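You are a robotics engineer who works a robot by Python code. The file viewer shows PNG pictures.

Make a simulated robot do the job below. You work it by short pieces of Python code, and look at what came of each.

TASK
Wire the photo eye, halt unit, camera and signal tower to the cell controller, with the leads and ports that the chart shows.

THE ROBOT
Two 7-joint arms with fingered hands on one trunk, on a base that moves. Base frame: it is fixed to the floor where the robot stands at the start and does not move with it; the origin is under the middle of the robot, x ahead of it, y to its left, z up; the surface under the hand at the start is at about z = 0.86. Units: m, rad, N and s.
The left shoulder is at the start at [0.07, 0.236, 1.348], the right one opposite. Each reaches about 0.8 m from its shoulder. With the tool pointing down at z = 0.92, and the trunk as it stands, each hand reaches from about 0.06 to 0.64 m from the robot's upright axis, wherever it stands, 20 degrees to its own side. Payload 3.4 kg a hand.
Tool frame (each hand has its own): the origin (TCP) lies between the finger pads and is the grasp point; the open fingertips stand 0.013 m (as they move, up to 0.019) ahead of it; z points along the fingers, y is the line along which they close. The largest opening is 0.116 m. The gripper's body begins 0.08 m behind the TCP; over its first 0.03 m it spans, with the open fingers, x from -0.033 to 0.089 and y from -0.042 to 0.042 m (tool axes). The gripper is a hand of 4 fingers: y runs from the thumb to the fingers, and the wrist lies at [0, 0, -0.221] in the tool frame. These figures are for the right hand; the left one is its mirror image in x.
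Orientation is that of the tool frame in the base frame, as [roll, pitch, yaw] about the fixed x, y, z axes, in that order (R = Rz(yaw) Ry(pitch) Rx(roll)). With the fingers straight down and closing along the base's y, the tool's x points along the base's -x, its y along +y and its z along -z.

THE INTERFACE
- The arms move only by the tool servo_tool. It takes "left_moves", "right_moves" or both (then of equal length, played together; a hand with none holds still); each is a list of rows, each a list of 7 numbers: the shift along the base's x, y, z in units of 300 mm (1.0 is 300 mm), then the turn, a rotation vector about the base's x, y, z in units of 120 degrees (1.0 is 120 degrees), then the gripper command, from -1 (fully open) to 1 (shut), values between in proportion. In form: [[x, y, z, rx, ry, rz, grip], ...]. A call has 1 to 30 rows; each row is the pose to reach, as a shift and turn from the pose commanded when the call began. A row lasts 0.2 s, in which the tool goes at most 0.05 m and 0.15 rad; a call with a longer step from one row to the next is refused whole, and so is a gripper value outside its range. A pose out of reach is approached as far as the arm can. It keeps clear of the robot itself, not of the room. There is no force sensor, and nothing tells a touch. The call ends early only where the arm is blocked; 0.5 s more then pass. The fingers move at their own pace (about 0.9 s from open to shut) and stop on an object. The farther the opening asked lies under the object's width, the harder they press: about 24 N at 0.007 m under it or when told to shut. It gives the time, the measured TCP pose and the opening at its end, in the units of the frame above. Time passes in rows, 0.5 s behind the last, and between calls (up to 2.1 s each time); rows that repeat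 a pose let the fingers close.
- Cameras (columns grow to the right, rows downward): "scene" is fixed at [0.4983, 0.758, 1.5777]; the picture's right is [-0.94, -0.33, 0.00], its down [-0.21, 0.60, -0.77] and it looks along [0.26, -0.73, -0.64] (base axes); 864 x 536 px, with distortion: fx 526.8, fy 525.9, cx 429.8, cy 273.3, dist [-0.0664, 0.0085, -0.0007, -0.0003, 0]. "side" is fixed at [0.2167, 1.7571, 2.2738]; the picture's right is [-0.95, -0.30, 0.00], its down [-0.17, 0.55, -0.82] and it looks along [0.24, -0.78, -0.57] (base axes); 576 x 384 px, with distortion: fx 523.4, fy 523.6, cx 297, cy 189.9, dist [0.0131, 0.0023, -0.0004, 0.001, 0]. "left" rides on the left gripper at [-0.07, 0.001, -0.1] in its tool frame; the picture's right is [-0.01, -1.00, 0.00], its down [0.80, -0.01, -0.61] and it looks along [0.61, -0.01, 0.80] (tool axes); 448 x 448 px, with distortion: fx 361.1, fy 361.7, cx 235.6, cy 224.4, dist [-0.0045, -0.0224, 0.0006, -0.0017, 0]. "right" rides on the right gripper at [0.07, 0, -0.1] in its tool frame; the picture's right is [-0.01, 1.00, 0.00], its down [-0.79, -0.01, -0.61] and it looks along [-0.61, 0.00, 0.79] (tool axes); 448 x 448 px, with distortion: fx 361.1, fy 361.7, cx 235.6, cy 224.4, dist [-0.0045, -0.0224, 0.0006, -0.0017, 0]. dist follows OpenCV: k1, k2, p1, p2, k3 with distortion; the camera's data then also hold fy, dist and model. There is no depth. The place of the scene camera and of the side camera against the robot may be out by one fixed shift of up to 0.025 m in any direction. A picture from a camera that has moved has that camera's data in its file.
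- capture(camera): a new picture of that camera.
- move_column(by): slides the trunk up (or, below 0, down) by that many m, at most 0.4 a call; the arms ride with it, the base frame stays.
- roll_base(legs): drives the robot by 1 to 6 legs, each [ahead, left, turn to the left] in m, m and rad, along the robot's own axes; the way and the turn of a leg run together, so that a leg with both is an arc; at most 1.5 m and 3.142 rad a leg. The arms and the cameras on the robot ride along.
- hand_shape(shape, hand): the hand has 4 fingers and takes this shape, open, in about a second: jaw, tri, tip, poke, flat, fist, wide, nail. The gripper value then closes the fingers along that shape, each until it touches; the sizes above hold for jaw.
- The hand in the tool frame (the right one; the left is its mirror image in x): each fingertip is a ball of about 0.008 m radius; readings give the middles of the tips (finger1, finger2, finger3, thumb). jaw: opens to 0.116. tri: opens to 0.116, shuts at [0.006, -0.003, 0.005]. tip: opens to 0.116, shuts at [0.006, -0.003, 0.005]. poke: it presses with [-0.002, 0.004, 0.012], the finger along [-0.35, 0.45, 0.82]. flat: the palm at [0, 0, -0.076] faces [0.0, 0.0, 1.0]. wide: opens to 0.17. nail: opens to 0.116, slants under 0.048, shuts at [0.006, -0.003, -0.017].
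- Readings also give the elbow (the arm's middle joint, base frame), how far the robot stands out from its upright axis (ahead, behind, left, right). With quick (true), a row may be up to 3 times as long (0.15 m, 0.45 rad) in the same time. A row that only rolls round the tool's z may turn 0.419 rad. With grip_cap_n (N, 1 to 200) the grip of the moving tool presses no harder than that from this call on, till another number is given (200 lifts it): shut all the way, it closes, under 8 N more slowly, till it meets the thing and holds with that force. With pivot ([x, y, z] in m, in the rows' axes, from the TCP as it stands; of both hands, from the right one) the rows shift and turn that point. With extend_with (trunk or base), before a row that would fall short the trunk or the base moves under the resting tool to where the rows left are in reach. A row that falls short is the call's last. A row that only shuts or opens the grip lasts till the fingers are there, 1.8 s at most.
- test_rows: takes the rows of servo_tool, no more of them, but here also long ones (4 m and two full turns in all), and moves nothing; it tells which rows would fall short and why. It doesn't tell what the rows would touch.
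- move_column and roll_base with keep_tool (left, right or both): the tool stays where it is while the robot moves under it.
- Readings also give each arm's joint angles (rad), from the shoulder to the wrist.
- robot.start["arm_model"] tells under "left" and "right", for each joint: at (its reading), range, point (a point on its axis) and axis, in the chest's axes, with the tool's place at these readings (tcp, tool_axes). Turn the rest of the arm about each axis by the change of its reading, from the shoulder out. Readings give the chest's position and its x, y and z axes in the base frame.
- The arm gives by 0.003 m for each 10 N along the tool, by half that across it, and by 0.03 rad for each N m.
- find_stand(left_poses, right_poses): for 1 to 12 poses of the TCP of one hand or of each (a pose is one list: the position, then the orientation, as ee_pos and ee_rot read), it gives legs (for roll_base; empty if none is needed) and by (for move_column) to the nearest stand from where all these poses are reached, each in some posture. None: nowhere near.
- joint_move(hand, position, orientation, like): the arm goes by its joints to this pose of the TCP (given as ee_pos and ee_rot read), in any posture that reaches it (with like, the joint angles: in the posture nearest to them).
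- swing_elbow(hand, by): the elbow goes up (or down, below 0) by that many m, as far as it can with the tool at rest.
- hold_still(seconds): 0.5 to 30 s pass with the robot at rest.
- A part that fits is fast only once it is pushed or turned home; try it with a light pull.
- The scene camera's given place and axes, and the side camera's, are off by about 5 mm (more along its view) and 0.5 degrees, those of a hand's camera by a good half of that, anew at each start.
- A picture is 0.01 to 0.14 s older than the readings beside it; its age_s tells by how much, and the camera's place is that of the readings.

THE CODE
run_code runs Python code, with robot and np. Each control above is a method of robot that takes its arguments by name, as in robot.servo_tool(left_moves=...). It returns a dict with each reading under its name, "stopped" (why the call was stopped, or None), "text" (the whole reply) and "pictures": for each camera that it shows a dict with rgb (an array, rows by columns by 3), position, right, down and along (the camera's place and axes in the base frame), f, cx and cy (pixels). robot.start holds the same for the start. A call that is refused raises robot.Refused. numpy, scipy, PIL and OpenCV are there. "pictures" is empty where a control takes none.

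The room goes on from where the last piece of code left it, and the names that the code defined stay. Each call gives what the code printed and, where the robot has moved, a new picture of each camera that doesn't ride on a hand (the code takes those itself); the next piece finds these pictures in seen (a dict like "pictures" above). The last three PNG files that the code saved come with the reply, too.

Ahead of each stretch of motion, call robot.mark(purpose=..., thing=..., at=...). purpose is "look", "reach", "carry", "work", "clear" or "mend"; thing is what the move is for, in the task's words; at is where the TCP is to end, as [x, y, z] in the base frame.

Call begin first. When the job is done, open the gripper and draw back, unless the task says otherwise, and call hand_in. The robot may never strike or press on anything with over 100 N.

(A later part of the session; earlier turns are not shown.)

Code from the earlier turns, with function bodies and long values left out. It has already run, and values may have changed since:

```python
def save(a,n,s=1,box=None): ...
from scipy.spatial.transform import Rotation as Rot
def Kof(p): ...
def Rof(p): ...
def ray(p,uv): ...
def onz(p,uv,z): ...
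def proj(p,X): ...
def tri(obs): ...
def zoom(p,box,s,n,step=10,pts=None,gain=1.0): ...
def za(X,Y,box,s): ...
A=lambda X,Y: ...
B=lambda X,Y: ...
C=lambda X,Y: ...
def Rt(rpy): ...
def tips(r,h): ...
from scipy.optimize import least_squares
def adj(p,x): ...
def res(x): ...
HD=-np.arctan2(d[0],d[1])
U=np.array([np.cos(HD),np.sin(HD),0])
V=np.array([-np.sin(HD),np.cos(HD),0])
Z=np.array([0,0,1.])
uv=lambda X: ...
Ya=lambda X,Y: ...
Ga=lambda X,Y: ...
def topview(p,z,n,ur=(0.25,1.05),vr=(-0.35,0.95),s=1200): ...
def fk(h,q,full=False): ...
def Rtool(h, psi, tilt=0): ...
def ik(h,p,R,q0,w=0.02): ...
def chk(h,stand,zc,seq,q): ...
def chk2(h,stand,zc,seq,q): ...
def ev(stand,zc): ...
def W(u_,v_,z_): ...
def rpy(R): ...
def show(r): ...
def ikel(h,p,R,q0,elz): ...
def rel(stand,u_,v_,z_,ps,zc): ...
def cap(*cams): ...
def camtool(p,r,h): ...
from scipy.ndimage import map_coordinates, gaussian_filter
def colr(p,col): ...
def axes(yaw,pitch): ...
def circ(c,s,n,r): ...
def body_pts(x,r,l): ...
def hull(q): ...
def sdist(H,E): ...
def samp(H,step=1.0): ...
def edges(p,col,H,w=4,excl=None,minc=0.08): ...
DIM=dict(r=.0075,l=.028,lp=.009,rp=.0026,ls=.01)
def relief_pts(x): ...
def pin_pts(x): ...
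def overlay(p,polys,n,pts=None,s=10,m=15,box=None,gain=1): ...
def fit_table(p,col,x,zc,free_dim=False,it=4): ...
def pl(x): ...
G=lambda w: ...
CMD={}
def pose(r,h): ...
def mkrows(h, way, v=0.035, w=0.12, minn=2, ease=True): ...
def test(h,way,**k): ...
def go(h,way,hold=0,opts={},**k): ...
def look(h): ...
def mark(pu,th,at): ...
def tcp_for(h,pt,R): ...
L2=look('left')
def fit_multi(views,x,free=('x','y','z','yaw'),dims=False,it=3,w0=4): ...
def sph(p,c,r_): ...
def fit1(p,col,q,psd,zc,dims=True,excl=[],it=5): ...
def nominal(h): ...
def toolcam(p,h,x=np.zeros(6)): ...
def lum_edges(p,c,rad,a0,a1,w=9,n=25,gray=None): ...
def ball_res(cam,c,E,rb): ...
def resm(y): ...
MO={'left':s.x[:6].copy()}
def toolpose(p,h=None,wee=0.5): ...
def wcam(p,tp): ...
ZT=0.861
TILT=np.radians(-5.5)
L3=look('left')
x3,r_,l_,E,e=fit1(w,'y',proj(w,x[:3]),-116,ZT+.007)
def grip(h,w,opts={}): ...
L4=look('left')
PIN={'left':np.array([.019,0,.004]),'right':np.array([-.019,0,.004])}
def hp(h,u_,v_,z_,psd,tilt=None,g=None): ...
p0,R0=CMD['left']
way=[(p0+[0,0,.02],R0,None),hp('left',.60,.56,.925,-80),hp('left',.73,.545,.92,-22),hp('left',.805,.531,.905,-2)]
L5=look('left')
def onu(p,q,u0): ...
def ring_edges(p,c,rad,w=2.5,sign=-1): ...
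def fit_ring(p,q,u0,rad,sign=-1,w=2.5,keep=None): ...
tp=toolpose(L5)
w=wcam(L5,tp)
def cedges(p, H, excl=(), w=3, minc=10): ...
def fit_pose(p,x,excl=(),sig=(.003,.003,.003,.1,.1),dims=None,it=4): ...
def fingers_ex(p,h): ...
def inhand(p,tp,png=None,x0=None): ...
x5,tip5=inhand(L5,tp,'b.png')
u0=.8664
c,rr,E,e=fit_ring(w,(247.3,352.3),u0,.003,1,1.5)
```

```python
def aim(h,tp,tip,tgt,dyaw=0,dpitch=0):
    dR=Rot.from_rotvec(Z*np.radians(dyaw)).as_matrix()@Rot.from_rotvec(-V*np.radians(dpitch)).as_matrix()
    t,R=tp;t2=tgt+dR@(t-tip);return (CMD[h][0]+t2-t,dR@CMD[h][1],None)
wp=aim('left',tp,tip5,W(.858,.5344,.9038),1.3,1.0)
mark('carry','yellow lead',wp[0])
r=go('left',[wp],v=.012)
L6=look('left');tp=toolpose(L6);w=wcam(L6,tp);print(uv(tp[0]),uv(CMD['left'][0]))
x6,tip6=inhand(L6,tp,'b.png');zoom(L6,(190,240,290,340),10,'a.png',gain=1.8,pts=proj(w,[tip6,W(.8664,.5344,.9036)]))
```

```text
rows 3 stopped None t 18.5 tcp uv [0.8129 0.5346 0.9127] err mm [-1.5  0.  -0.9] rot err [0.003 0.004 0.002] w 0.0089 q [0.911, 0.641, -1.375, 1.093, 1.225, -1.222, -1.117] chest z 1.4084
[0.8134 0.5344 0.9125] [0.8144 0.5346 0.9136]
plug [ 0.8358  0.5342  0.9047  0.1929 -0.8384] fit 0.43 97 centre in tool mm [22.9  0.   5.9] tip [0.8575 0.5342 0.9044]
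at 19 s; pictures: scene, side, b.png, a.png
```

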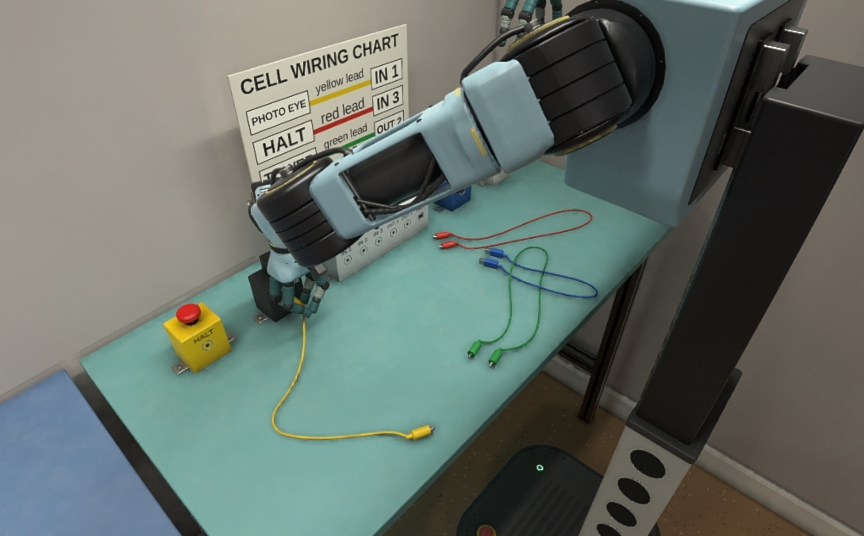

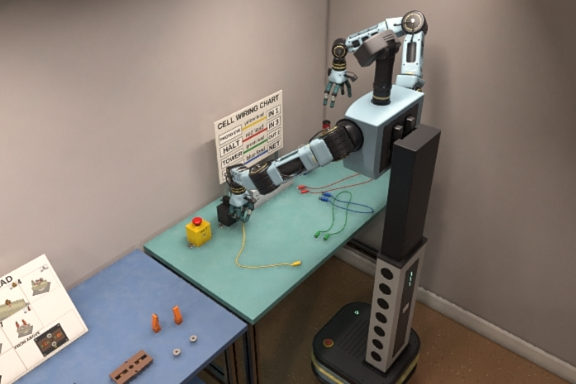

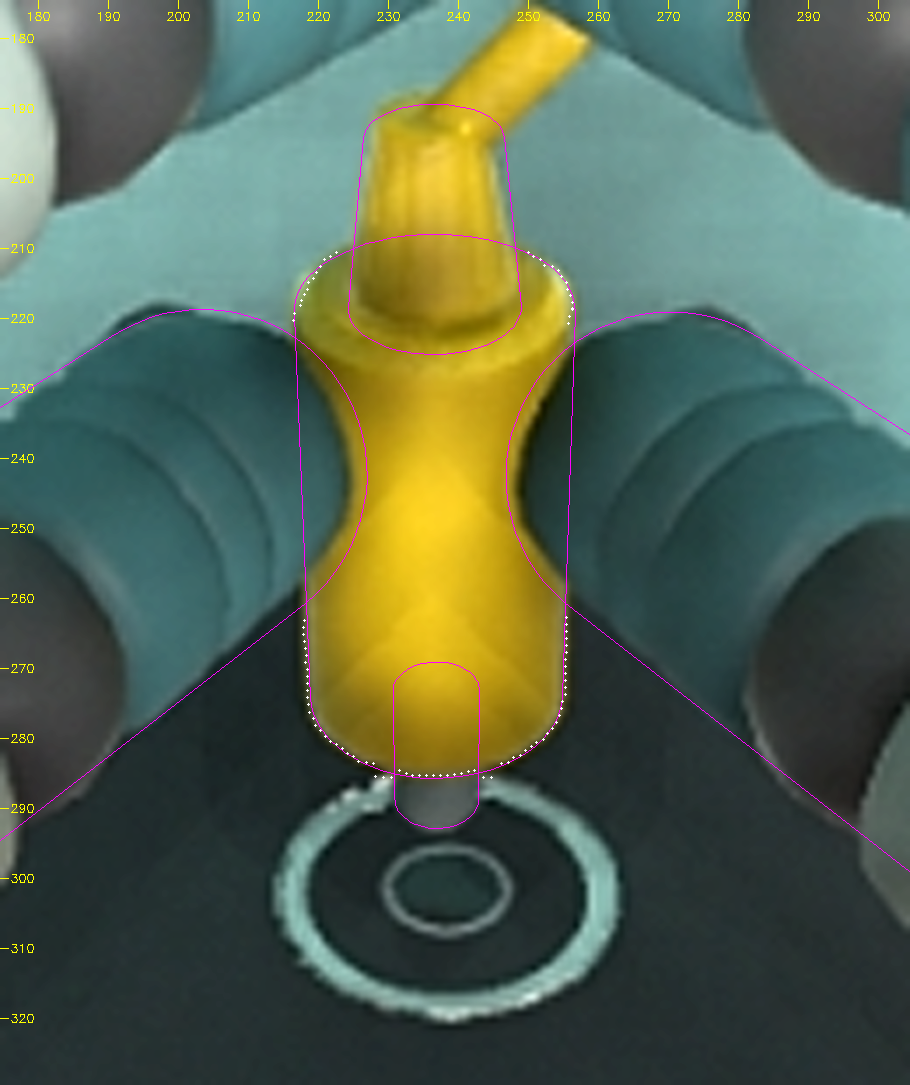

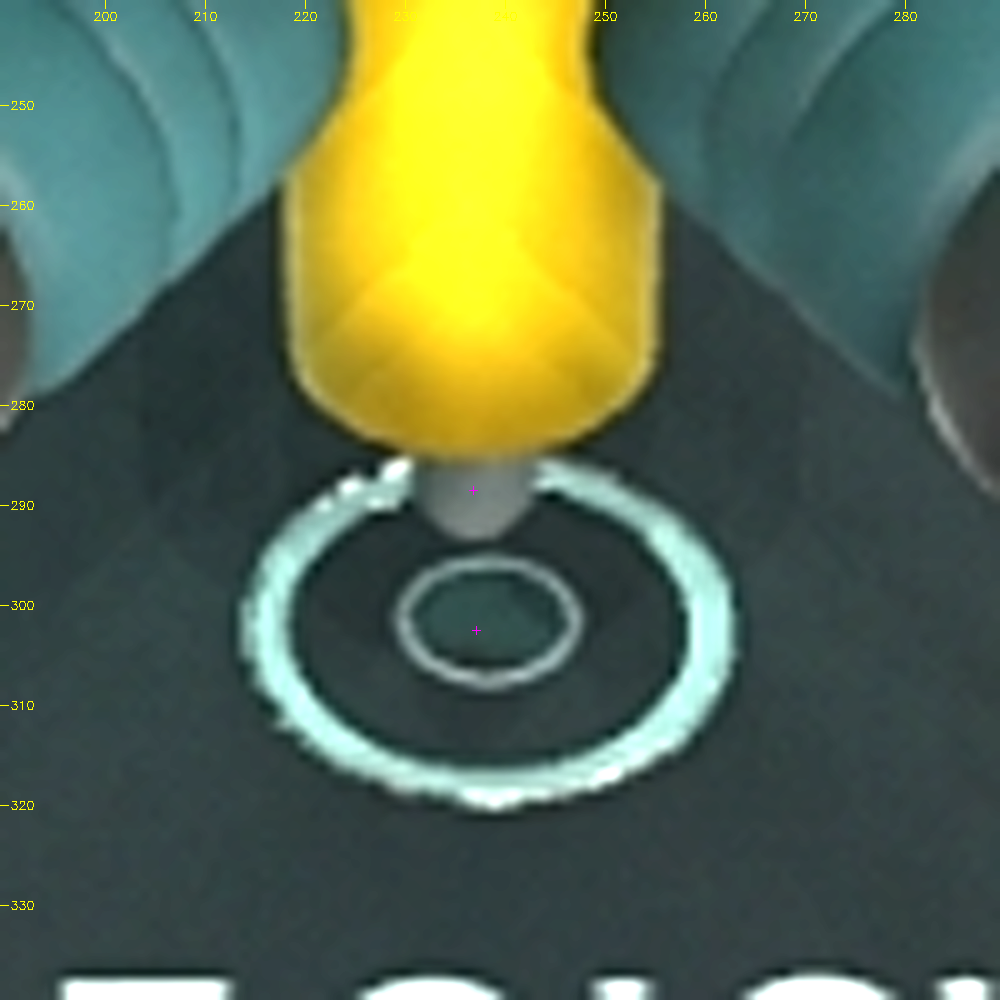

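```python
def step(h,du,dv=0,dz=0,g=None,v=.005,hold=0,**k):
    p,R=CMD[h];return go(h,[(p+W(du,dv,dz),R,g)],v=v,hold=hold,**k)
mark('work','yellow lead',CMD['left'][0]+U*.019)
p,R=CMD['left'];r=go('left',[(p+W(.004,.0006,0),R,None),(p+W(.0105,.0006,0),R,None)],v=.004)
L7=look('left');tp=toolpose(L7);w=wcam(L7,tp);print(uv(tp[0]),uv(CMD['left'][0]))
zoom(L7,(190,180,290,330),8,'a.png',gain=1.8,pts=proj(w,[W(.8664,.535,.9036)]))
```

```text
rows 4 stopped None t 19.9 tcp uv [0.8218 0.5343 0.9124] err mm [-3.1 -0.9 -1.2] rot err [0.003 0.005 0.005] w 0.0089 q [0.925, 0.599, -1.368, 1.014, 1.234, -1.227, -1.159] chest z 1.4094
[0.8221 0.535  0.9124] [0.8249 0.5352 0.9136]
at 20 s; pictures: scene, side, a.png
```

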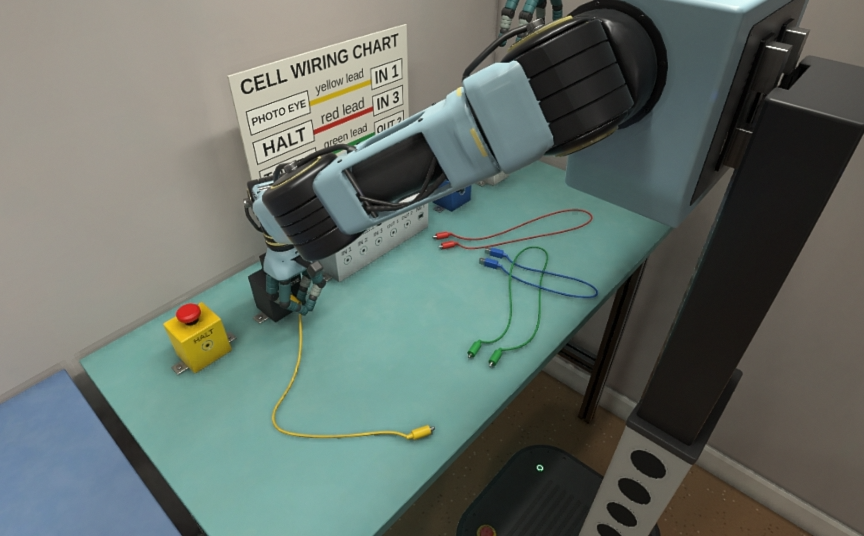

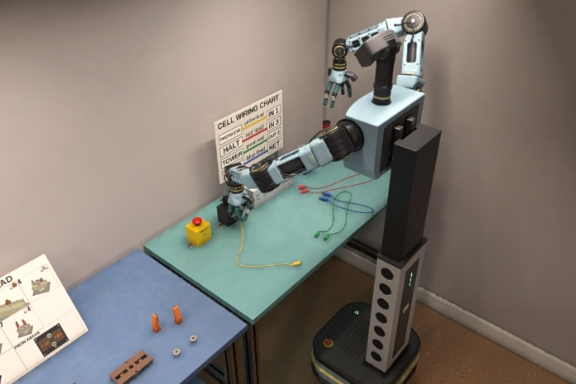

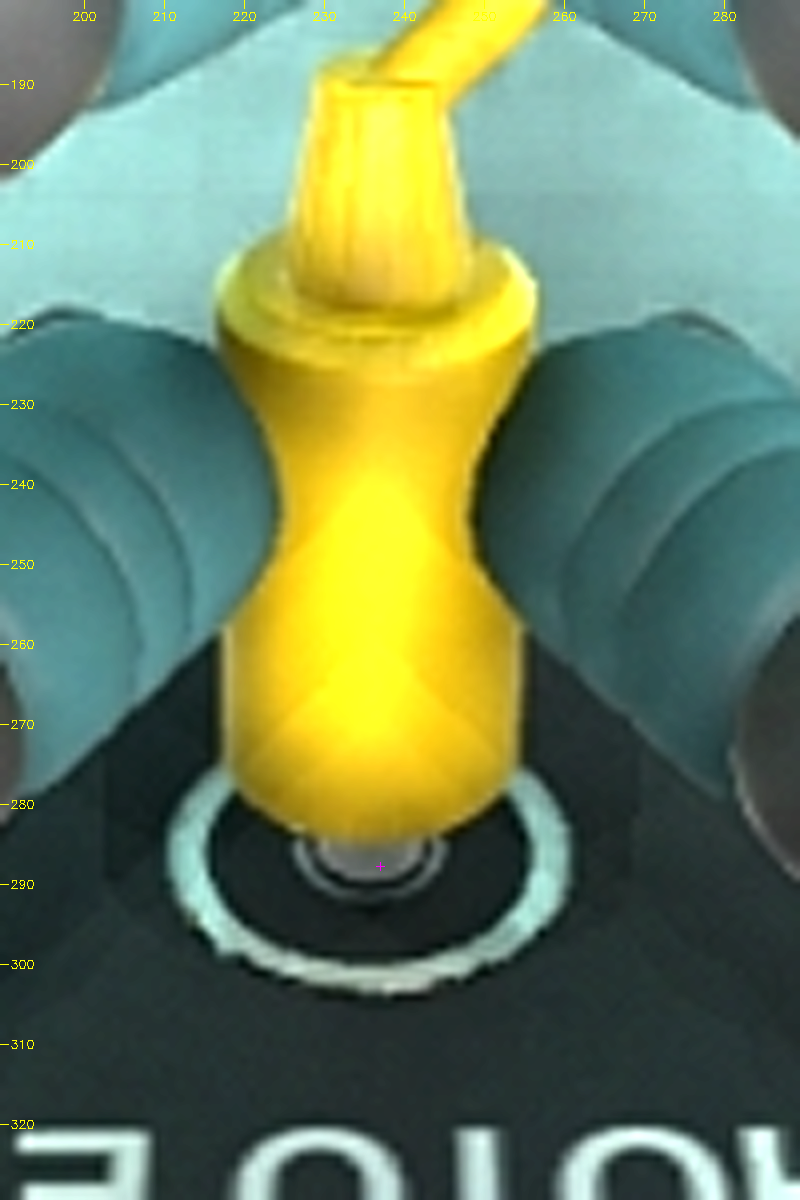

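```python
r=step('left',.0075,-.0003,0,v=.003,hold=1)
L8=look('left');tp=toolpose(L8);w=wcam(L8,tp);print(uv(tp[0]),uv(CMD['left'][0]))
zoom(L8,(190,180,290,330),8,'a.png',gain=1.8,pts=proj(w,[W(.8664,.535,.9036)]));save(L8['rgb'],'b.png',2)
```

```text
rows 4 stopped None t 21.3 tcp uv [0.8286 0.5347 0.9136] err mm [-3.7 -0.2  0. ] rot err [0.003 0.005 0.005] w 0.0105 q [0.935, 0.567, -1.363, 0.956, 1.239, -1.229, -1.185] chest z 1.4096
[0.8296 0.5347 0.9135] [0.8324 0.5349 0.9136]
at 21 s; pictures: scene, side, a.png, b.png
```

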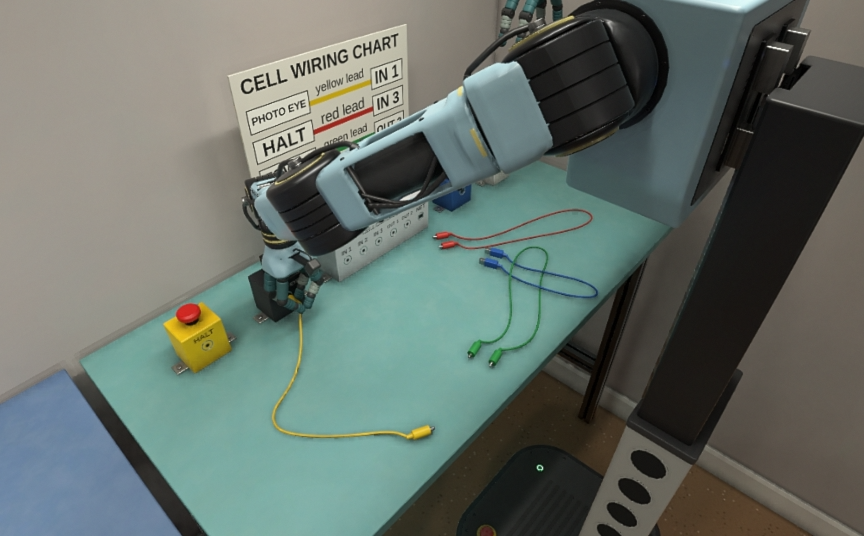

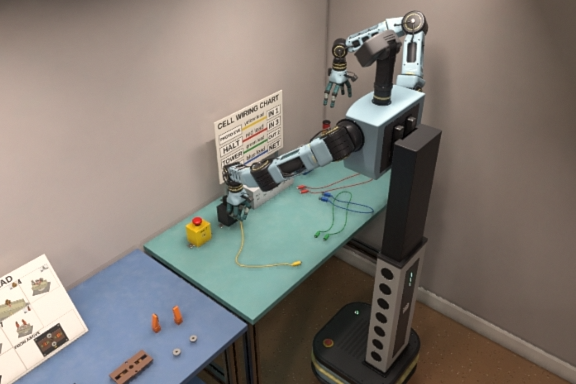

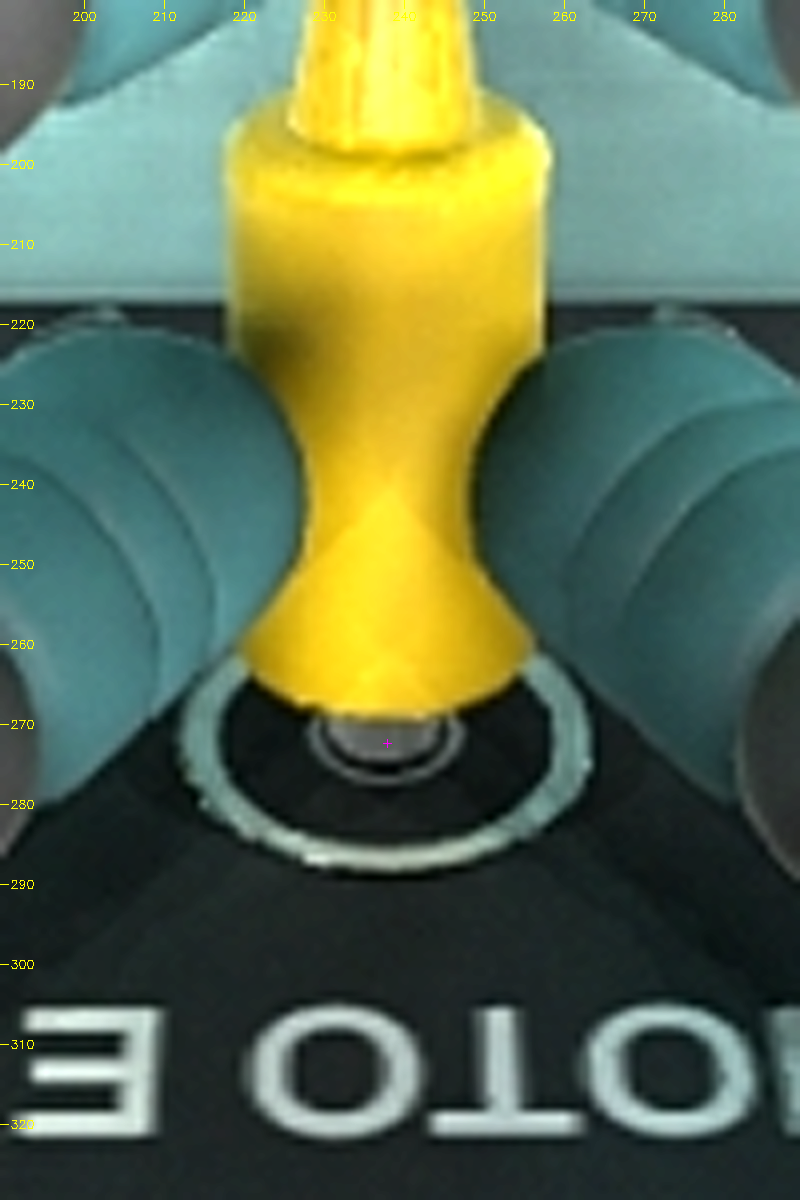

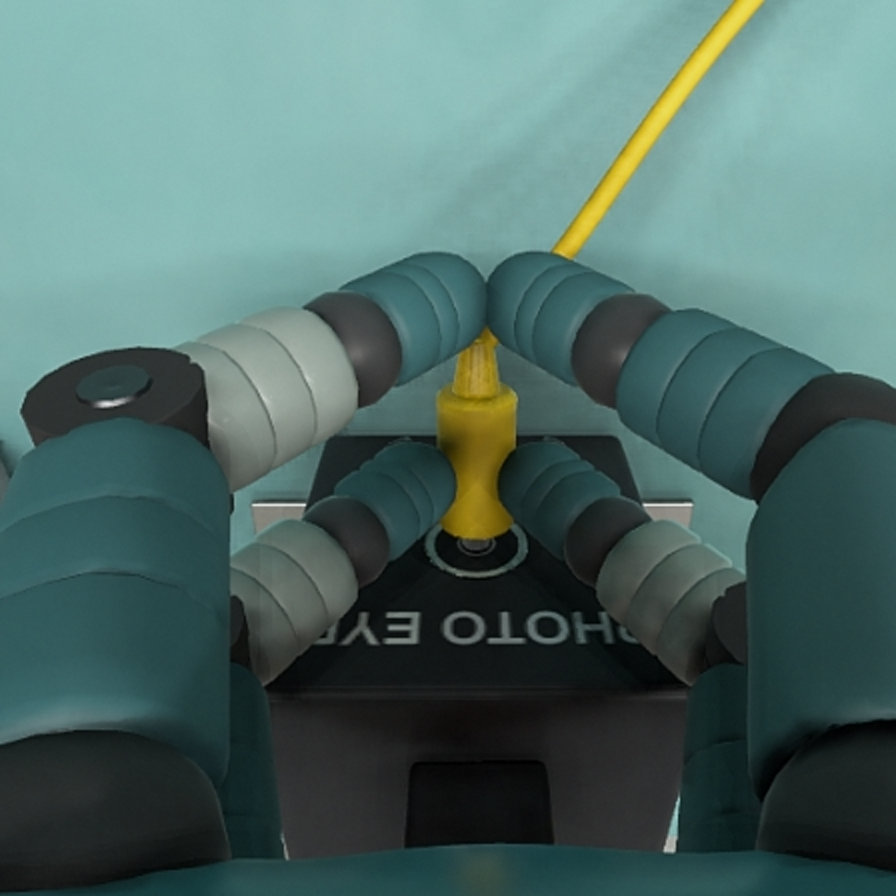

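```python
print(L8['r']['left_fingertips'],L7['r']['left_fingertips'],L6['r']['left_fingertips'])
for p in(L5,L6,L7,L8):
    tp_=toolpose(p);w_=wcam(p,tp_)
    q={L5['id']:(247.3,352.3),L6['id']:(238.4,301.6),L7['id']:(235.6,286),L8['id']:(237.8,271.3)}[p['id']]
    lim={L5['id']:0,L6['id']:289,L7['id']:280,L8['id']:266}[p['id']]
    c,rr,E,e=fit_ring(w_,q,.8664,.0086,1,1.5,keep=lambda E:E[:,1]>lim);print(uv(c),round(rr,5),round(e*1e3,2),'tool',uv(tp_[0]),'cam only',uv(toolpose(p,wee=0)[0]),'ee',uv(toolpose(p,wee=1)[0]))
DIM['lp']=.009
tp=toolpose(L8);w=wcam(L8,tp)
x8,tip8=inhand(L8,tp,None,x0=np.r_[W(.8465,.535,.9036),HD,0])
x7,tip7=inhand(L7,toolpose(L7),None,x0=np.r_[W(.8465,.535,.9036),HD,0])
overlay(w,[hull(proj(w,body_pts(x8,DIM['r'],DIM['l']))),hull(proj(w,pin_pts(x8)))],'a.png',s=7,box=[175,155,305,310],gain=1.5)
sc=cap('scene');zoom(sc,(260,260,340,335),14,'b.png',gain=1.4)
```

```text
[[-0.0188, 0.0061, 0.002], [0.0189, 0.0114, 0.0039], [0.0195, -0.012, 0.0037], [-0.0189, -0.0093, 0.0033]] [[-0.0191, 0.0057, 0.0015], [0.0194, 0.0117, 0.0034], [0.0195, -0.012, 0.0037], [-0.0188, -0.0072, 0.0021]] [[-0.0191, 0.0057, 0.0015], [0.0194, 0.0117, 0.0034], [0.0195, -0.012, 0.0037], [-0.0188, -0.0072, 0.0021]]
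[0.8664 0.5344 0.9038] 0.0086 0.09 tool [0.785  0.5317 0.9104] cam only [0.7847 0.5317 0.9103] ee [0.7853 0.5317 0.9106]
[0.8664 0.5349 0.903 ] 0.00868 0.1 tool [0.8134 0.5344 0.9125] cam only [0.814  0.5342 0.9123] ee [0.8129 0.5346 0.9127]
[0.8664 0.5344 0.9023] 0.00863 0.07 tool [0.8221 0.535  0.9124] cam only [0.8225 0.5357 0.9125] ee [0.8218 0.5343 0.9124]
[0.8664 0.5349 0.9029] 0.00868 0.07 tool [0.8296 0.5347 0.9135] cam only [0.8305 0.5346 0.9135] ee [0.8286 0.5347 0.9136]
plug [ 0.8454  0.5349  0.9033 -0.3791  5.7057] fit 0.38 107 centre in tool mm [16.6 -0.3  8.8] tip [0.8675 0.5347 0.9056]
plug [ 0.8441  0.5346  0.9044 -0.7008  1.8512] fit 0.37 98 centre in tool mm [22.6  0.2  6.1] tip [0.8662 0.5344 0.9052]
at 21 s; pictures: a.png, b.png
```

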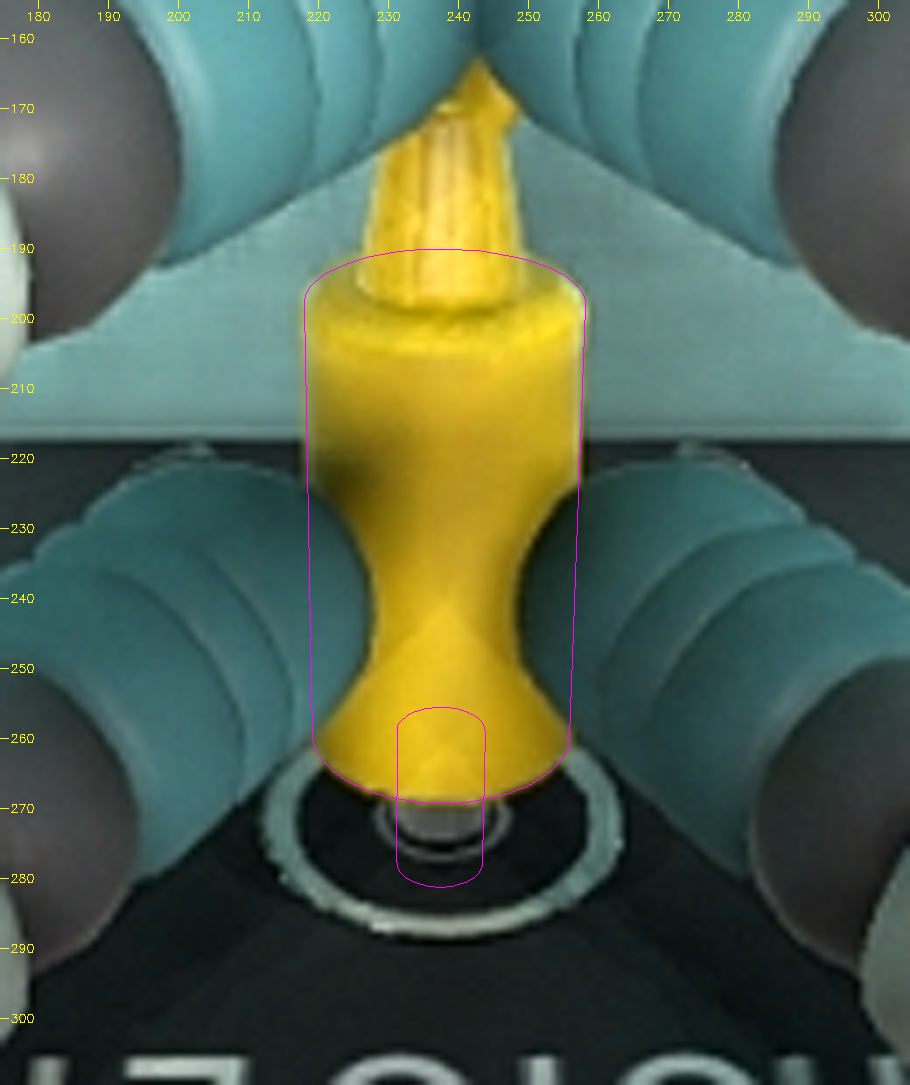

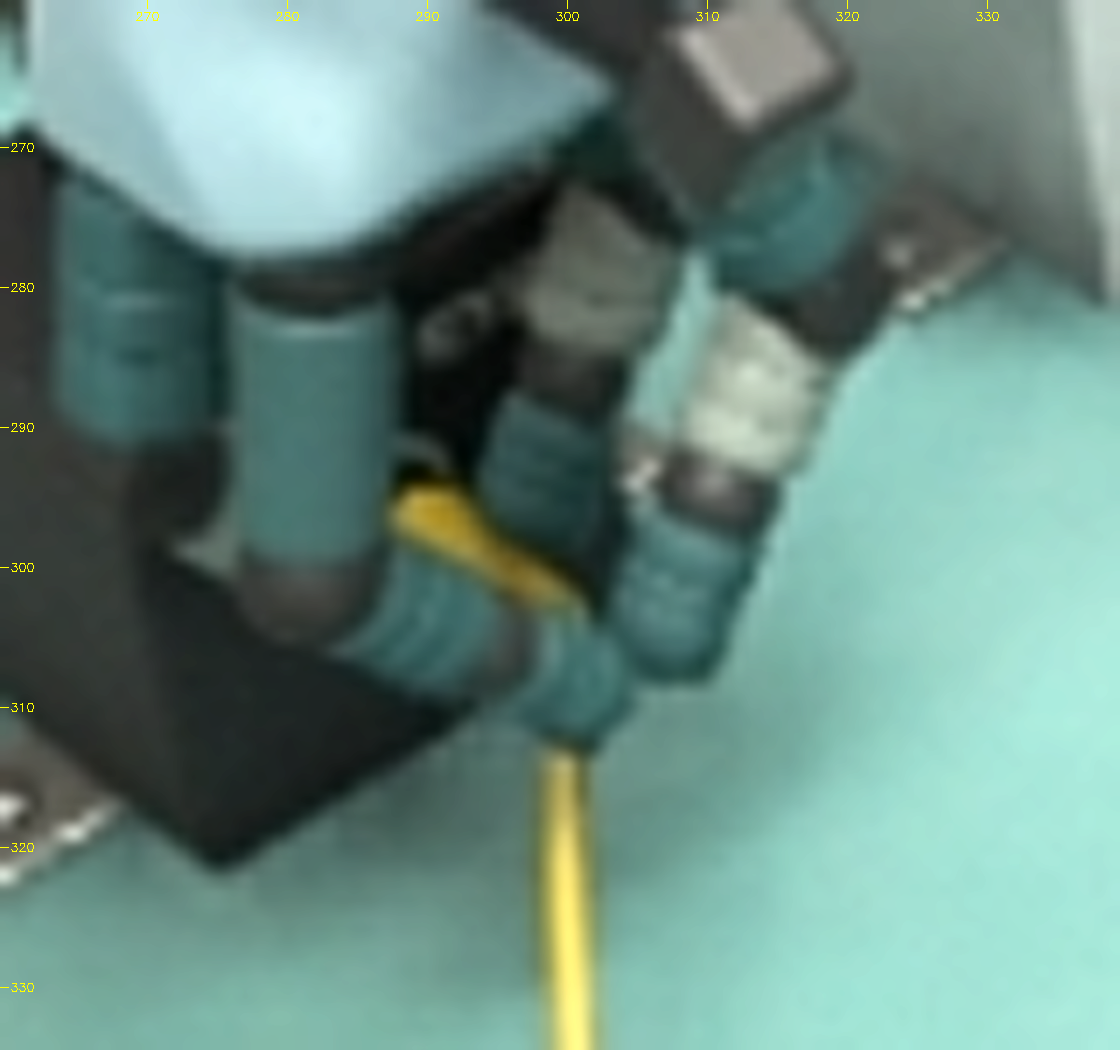

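```python
mark('mend','yellow lead',CMD['left'][0]-U*.014)
r=step('left',-.014,0,0,v=.005)
L9=look('left');tp=toolpose(L9);w=wcam(L9,tp);print(uv(tp[0]),uv(CMD['left'][0]))
x9,tip9=inhand(L9,tp,None,x0=np.r_[W(.834,.535,.9033),HD,.1])
zoom(L9,(175,150,305,330),6,'a.png',gain=1.6)
```

```text
rows 4 stopped None t 22.7 tcp uv [0.8191 0.5348 0.9139] err mm [ 0.7 -0.1  0.3] rot err [ 0.002 -0.001  0.003] w 0.0087 q [0.935, 0.625, -1.403, 1.056, 1.248, -1.208, -1.131] chest z 1.4093
[0.8196 0.5347 0.9138] [0.8184 0.5349 0.9136]
plug [ 0.8345  0.5347  0.9006  1.3206 18.5334] fit 0.9 22 centre in tool mm [16.  -0.2 12. ] tip [0.8555 0.5352 0.9077]
at 23 s; pictures: scene, side, a.png
```

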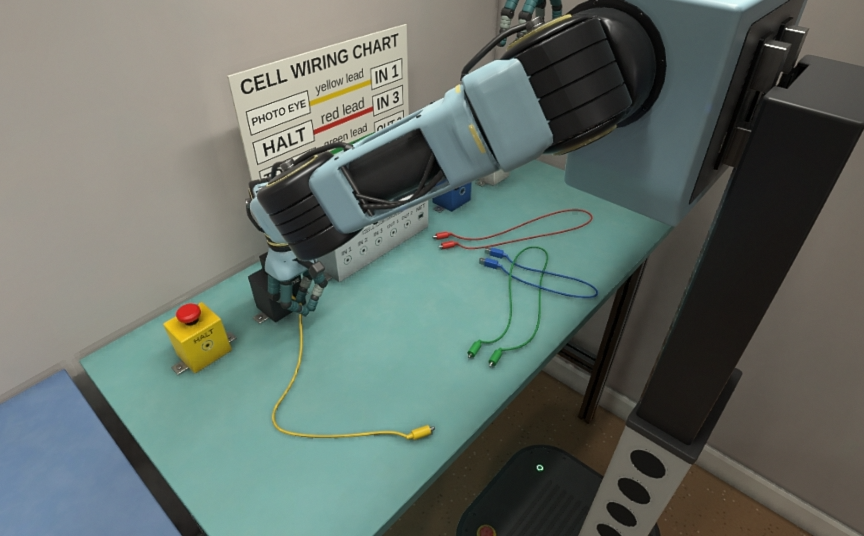

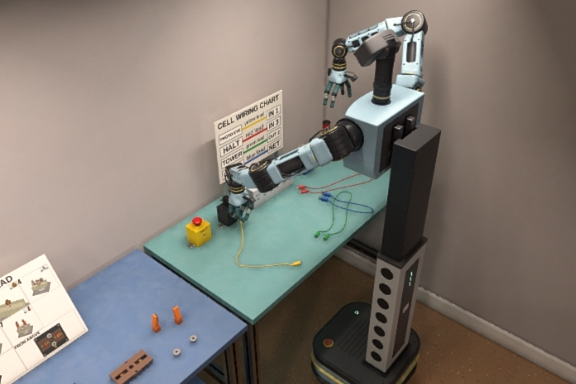

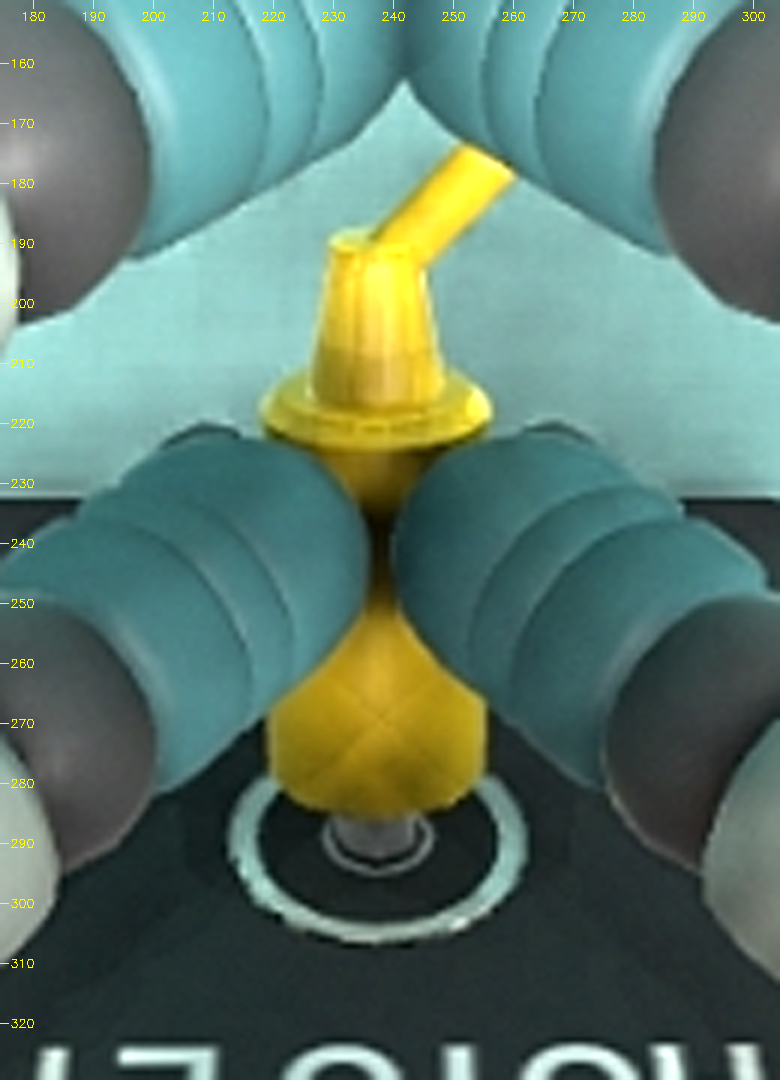

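```python
r=grip('left',.020)
L10=look('left');tp=toolpose(L10);w=wcam(L10,tp);print(uv(tp[0]),uv(CMD['left'][0]))
zoom(L10,(175,130,305,330),6,'a.png',gain=1.4)
sc=cap('scene');zoom(sc,(260,260,340,335),12,'b.png',gain=1.4)
```

```text
stopped None t 23.7 w 0.0201 [[-0.0186, 0.0187, 0.0053], [0.019, 0.0175, 0.0047], [0.0189, -0.0187, 0.0049], [-0.0193, -0.0183, 0.0055]]
[0.8185 0.5353 0.9126] [0.8184 0.5349 0.9136]
at 24 s; pictures: scene, side, a.png, b.png
```

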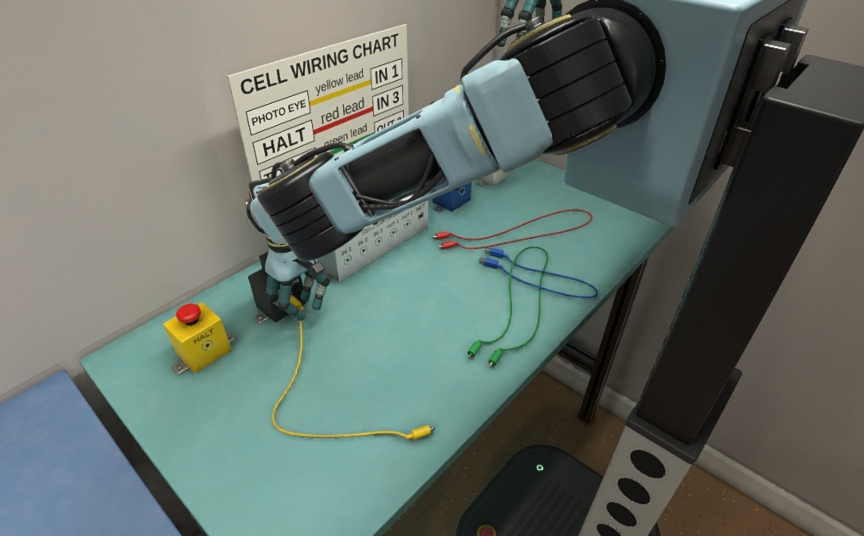

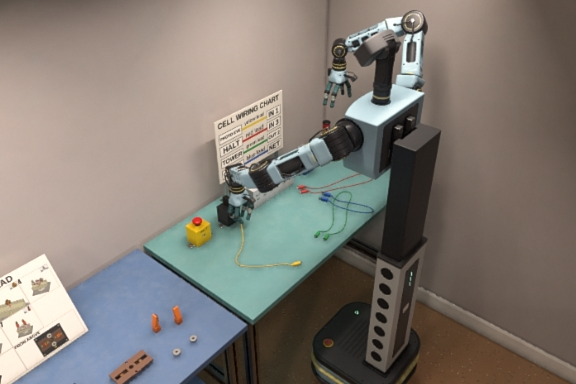

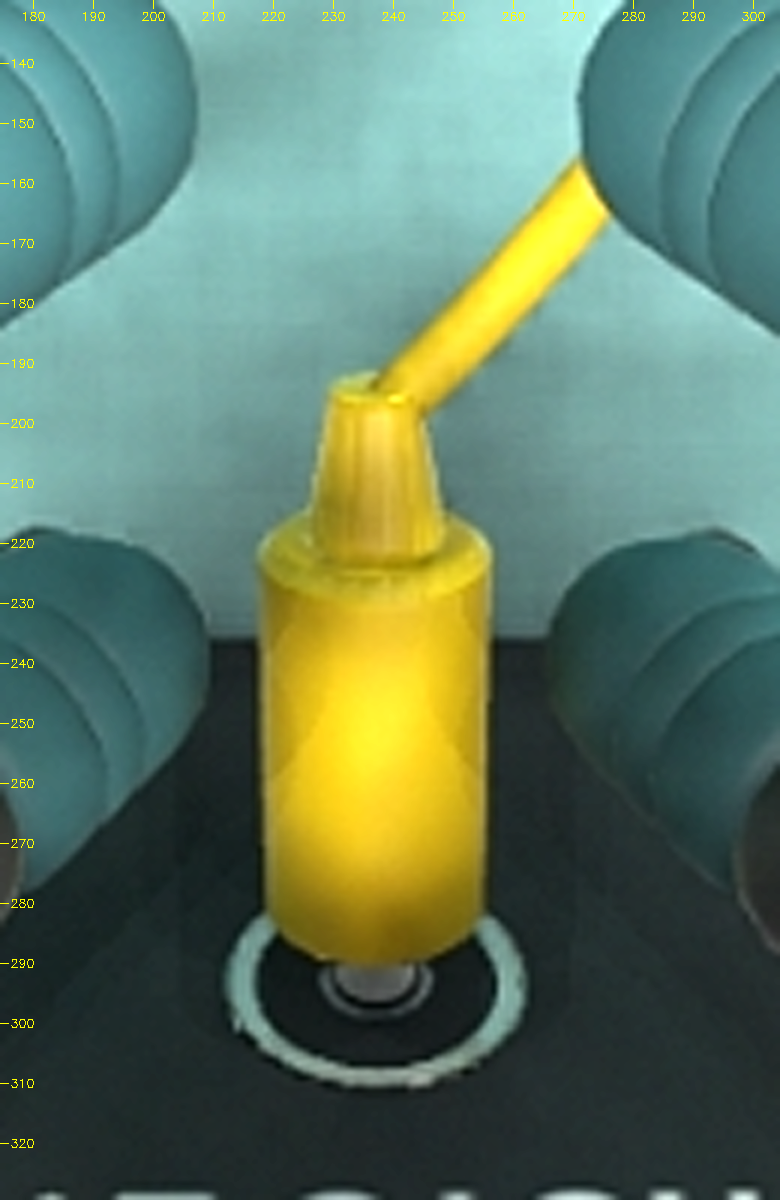

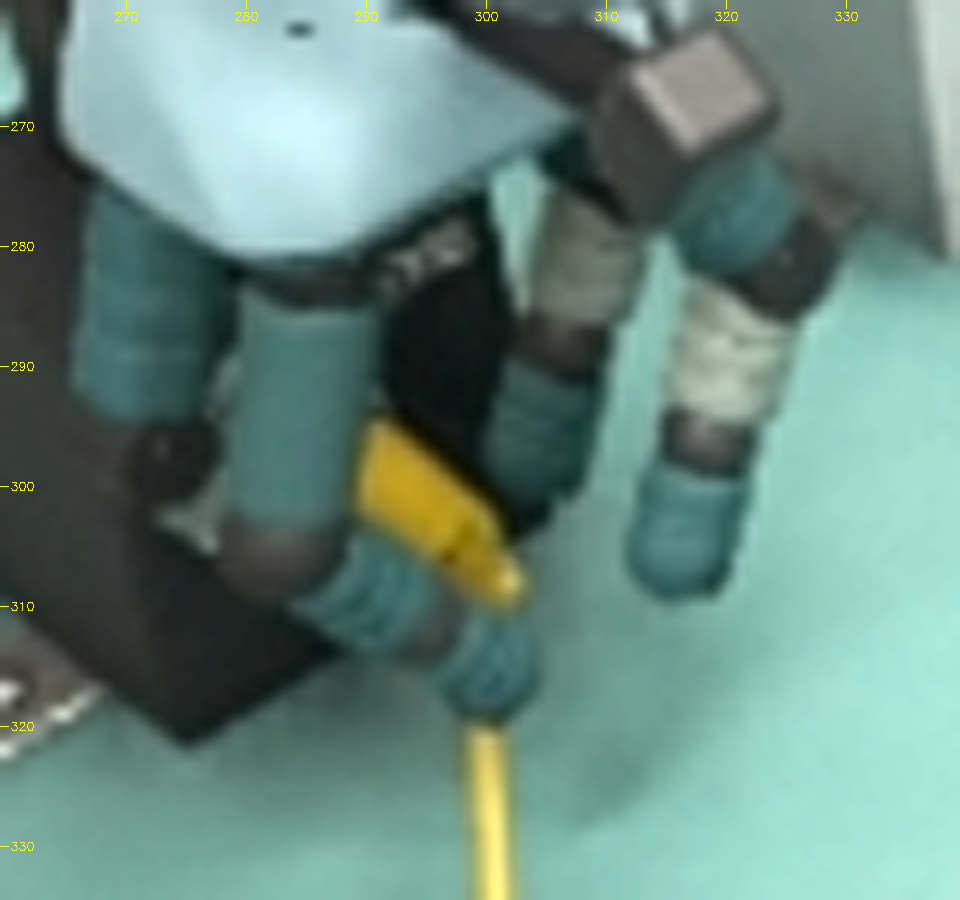

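```python
def pin_constrained(p,tp,qhole,x0,excl=(),u0=None):
    w=wcam(p,tp);x=np.array(x0,float)
    for k in range(4):
        E=cedges(w,hull(proj(w,body_pts(x,DIM['r'],DIM['l']))),list(excl)+[hull(proj(w,relief_pts(x)))],w=[4,3,2,2][k])
        def f(y):
            f_,s,n=axes(y[3],y[4]);h=y[:3]+f_*(DIM['l']/2+y[5])
            return np.r_[sdist(hull(proj(w,body_pts(y[:5],DIM['r'],DIM['l']))),E)/.6,(proj(w,h)-qhole)/.3,[] if u0 is None else [(h@U-u0)/.0005]]
        s=least_squares(f,np.r_[x,.005],loss='soft_l1',x_scale=[.001]*3+[.03]*2+[.001]);x=s.x[:5]
    f_,_,_=axes(x[3],x[4]);print('plug',pl(x),'gap mm',round(s.x[5]*1e3,2),'hole',uv(x[:3]+f_*(DIM['l']/2+s.x[5])),'rms',np.sqrt(np.mean(s.fun[:len(E)]**2))*.6,len(E))
    return x,s.x[5],E
c,rr,E,e=fit_ring(w,(237.2,293.5),.865,.0086,1,1.5,keep=lambda E:E[:,1]>286);print(uv(c),rr)
qh=proj(w,c)
x10,gap,E=pin_constrained(L10,tp,qh,np.r_[W(.845,.535,.9025),HD,.08])
pin_constrained(L10,tp,qh,x10,u0=.865)
overlay(w,[hull(proj(w,body_pts(x10,DIM['r'],DIM['l']))),hull(proj(w,pin_pts(x10))),hull(proj(w,relief_pts(x10)))],'a.png',E,s=7,box=[175,175,305,320],gain=1.3)
print('ball centre',uv(tp[0]+tp[1]@[.019,0,.005]))
```

```text
[0.865  0.5353 0.9045] 0.008545092173098536
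plug [ 0.8438  0.5352  0.904  -0.0954  7.0069] gap mm 6.39 hole [0.8632 0.5351 0.9064] rms 0.2829535498714384 180
plug [ 0.8438  0.5352  0.904  -0.0971  6.5989] gap mm 6.55 hole [0.8634 0.5351 0.9063] rms 0.256496131490022 179
ball centre [0.837  0.5351 0.9061]
at 24 s; pictures: a.png
```

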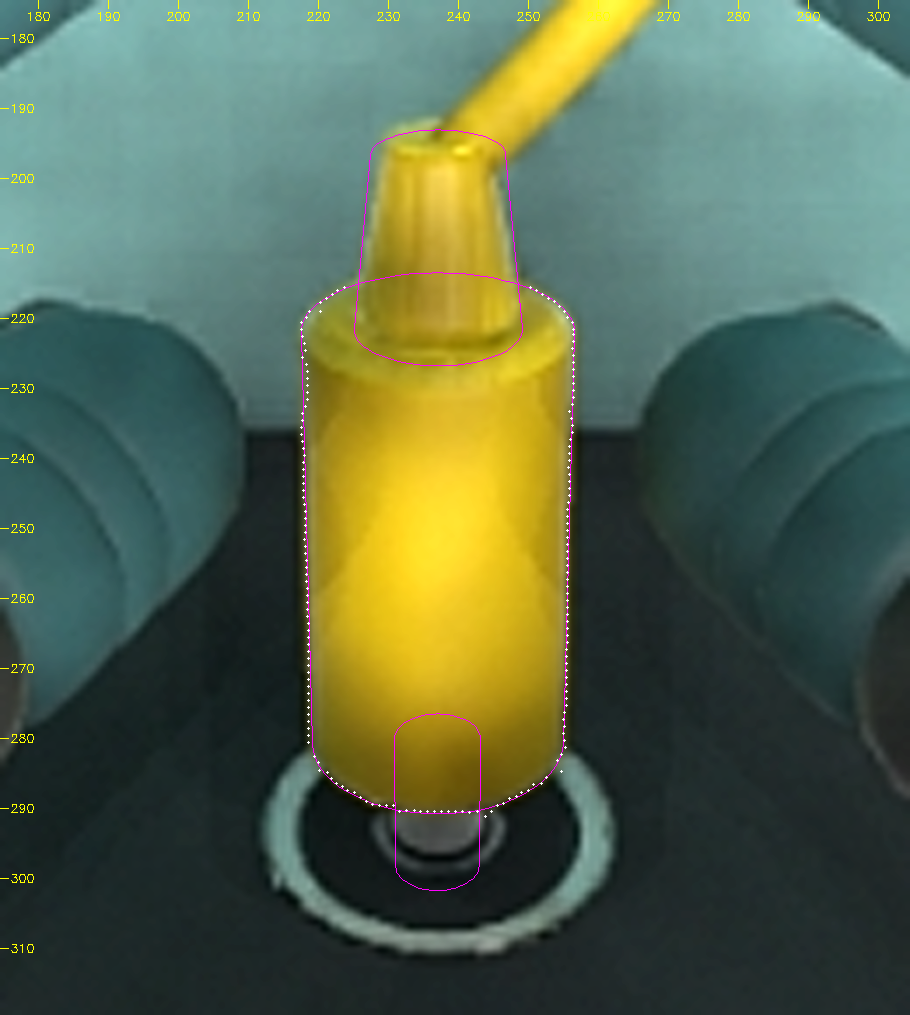

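```python
b=tp[0]+tp[1]@[.019,0,.005];d=uv(W(.8235,.5352,.9018)-b);print(d)
mark('mend','yellow lead',CMD['left'][0]+W(*d))
r=step('left',*d,v=.006)
r=grip('left',.001)
L11=look('left');tp=toolpose(L11);w=wcam(L11,tp);print(uv(tp[0]),uv(CMD['left'][0]))
zoom(L11,(175,130,305,350),5,'a.png',gain=1.4)
```

```text
[-0.0135  0.0001 -0.0043]
rows 3 stopped None t 24.8 tcp uv [0.8043 0.5345 0.9086] err mm [-0.6 -0.5 -0.7] rot err [0.001 0.    0.005] w 0.0202 q [0.909, 0.661, -1.408, 1.124, 1.232, -1.197, -1.094] chest z 1.4093
stopped None t 26.3 w 0.0 [[-0.0193, 0.0065, 0.0068], [0.0185, 0.0111, 0.0056], [0.0178, -0.0058, 0.0067], [-0.0197, -0.0058, 0.0062]]
[0.8046 0.5356 0.9089] [0.8049 0.535  0.9093]
at 26 s; pictures: scene, side, a.png
```

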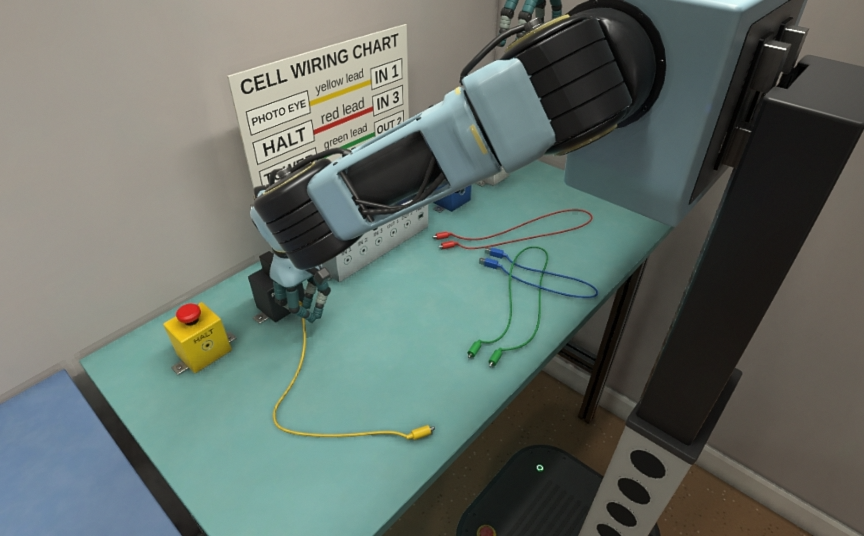

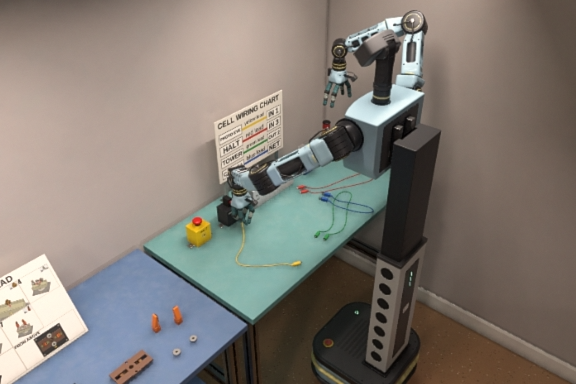

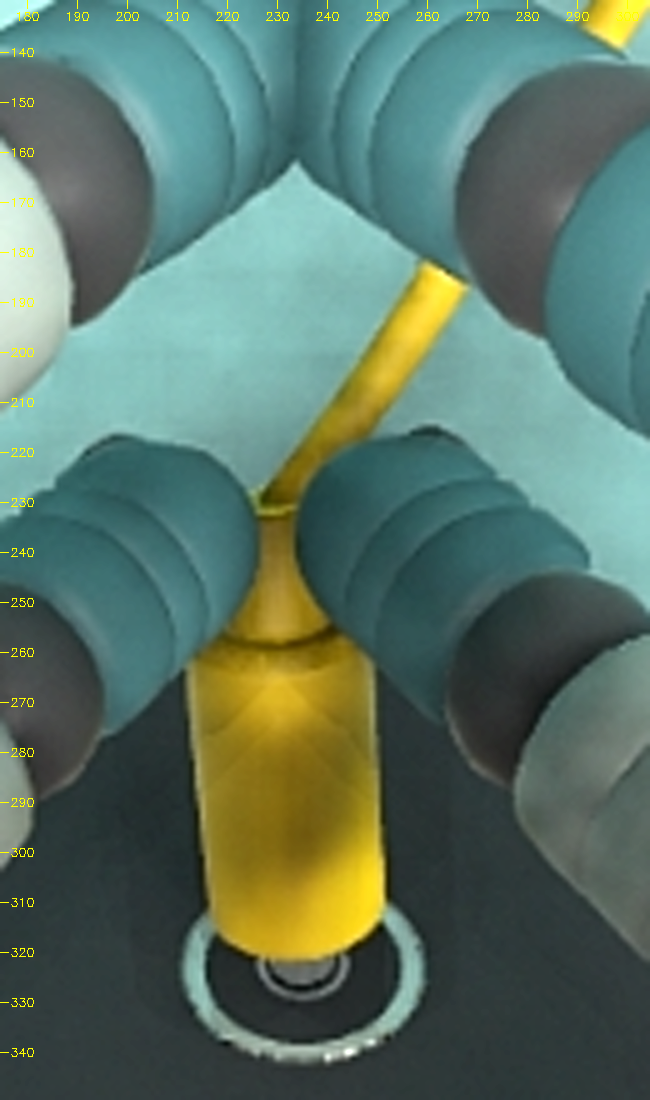

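```python
mark('work','yellow lead',CMD['left'][0]+W(.009,.0017,.004))
p,R=CMD['left'];r=go('left',[(p+W(.002,.0017,.004),R,None),(p+W(.009,.0017,.004),R,None)],v=.003,hold=1)
L12=look('left');tp=toolpose(L12);w=wcam(L12,tp);print(uv(tp[0]),uv(CMD['left'][0]),r['left_fingertips'])
zoom(L12,(175,170,305,350),6,'a.png',gain=1.4)
```

```text
rows 6 stopped None t 28.1 tcp uv [0.8076 0.5358 0.9134] err mm [-6.3 -0.9  0.1] rot err [0.004 0.006 0.001] w 0.0 q [0.922, 0.639, -1.401, 1.079, 1.246, -1.211, -1.126] chest z 1.4099
[0.8083 0.5359 0.9125] [0.8139 0.5367 0.9133] [[-0.0192, 0.0057, 0.0042], [0.0188, 0.0059, 0.004], [0.0184, -0.0018, 0.0043], [-0.0192, -0.0046, 0.0038]]
at 28 s; pictures: scene, side, a.png
```

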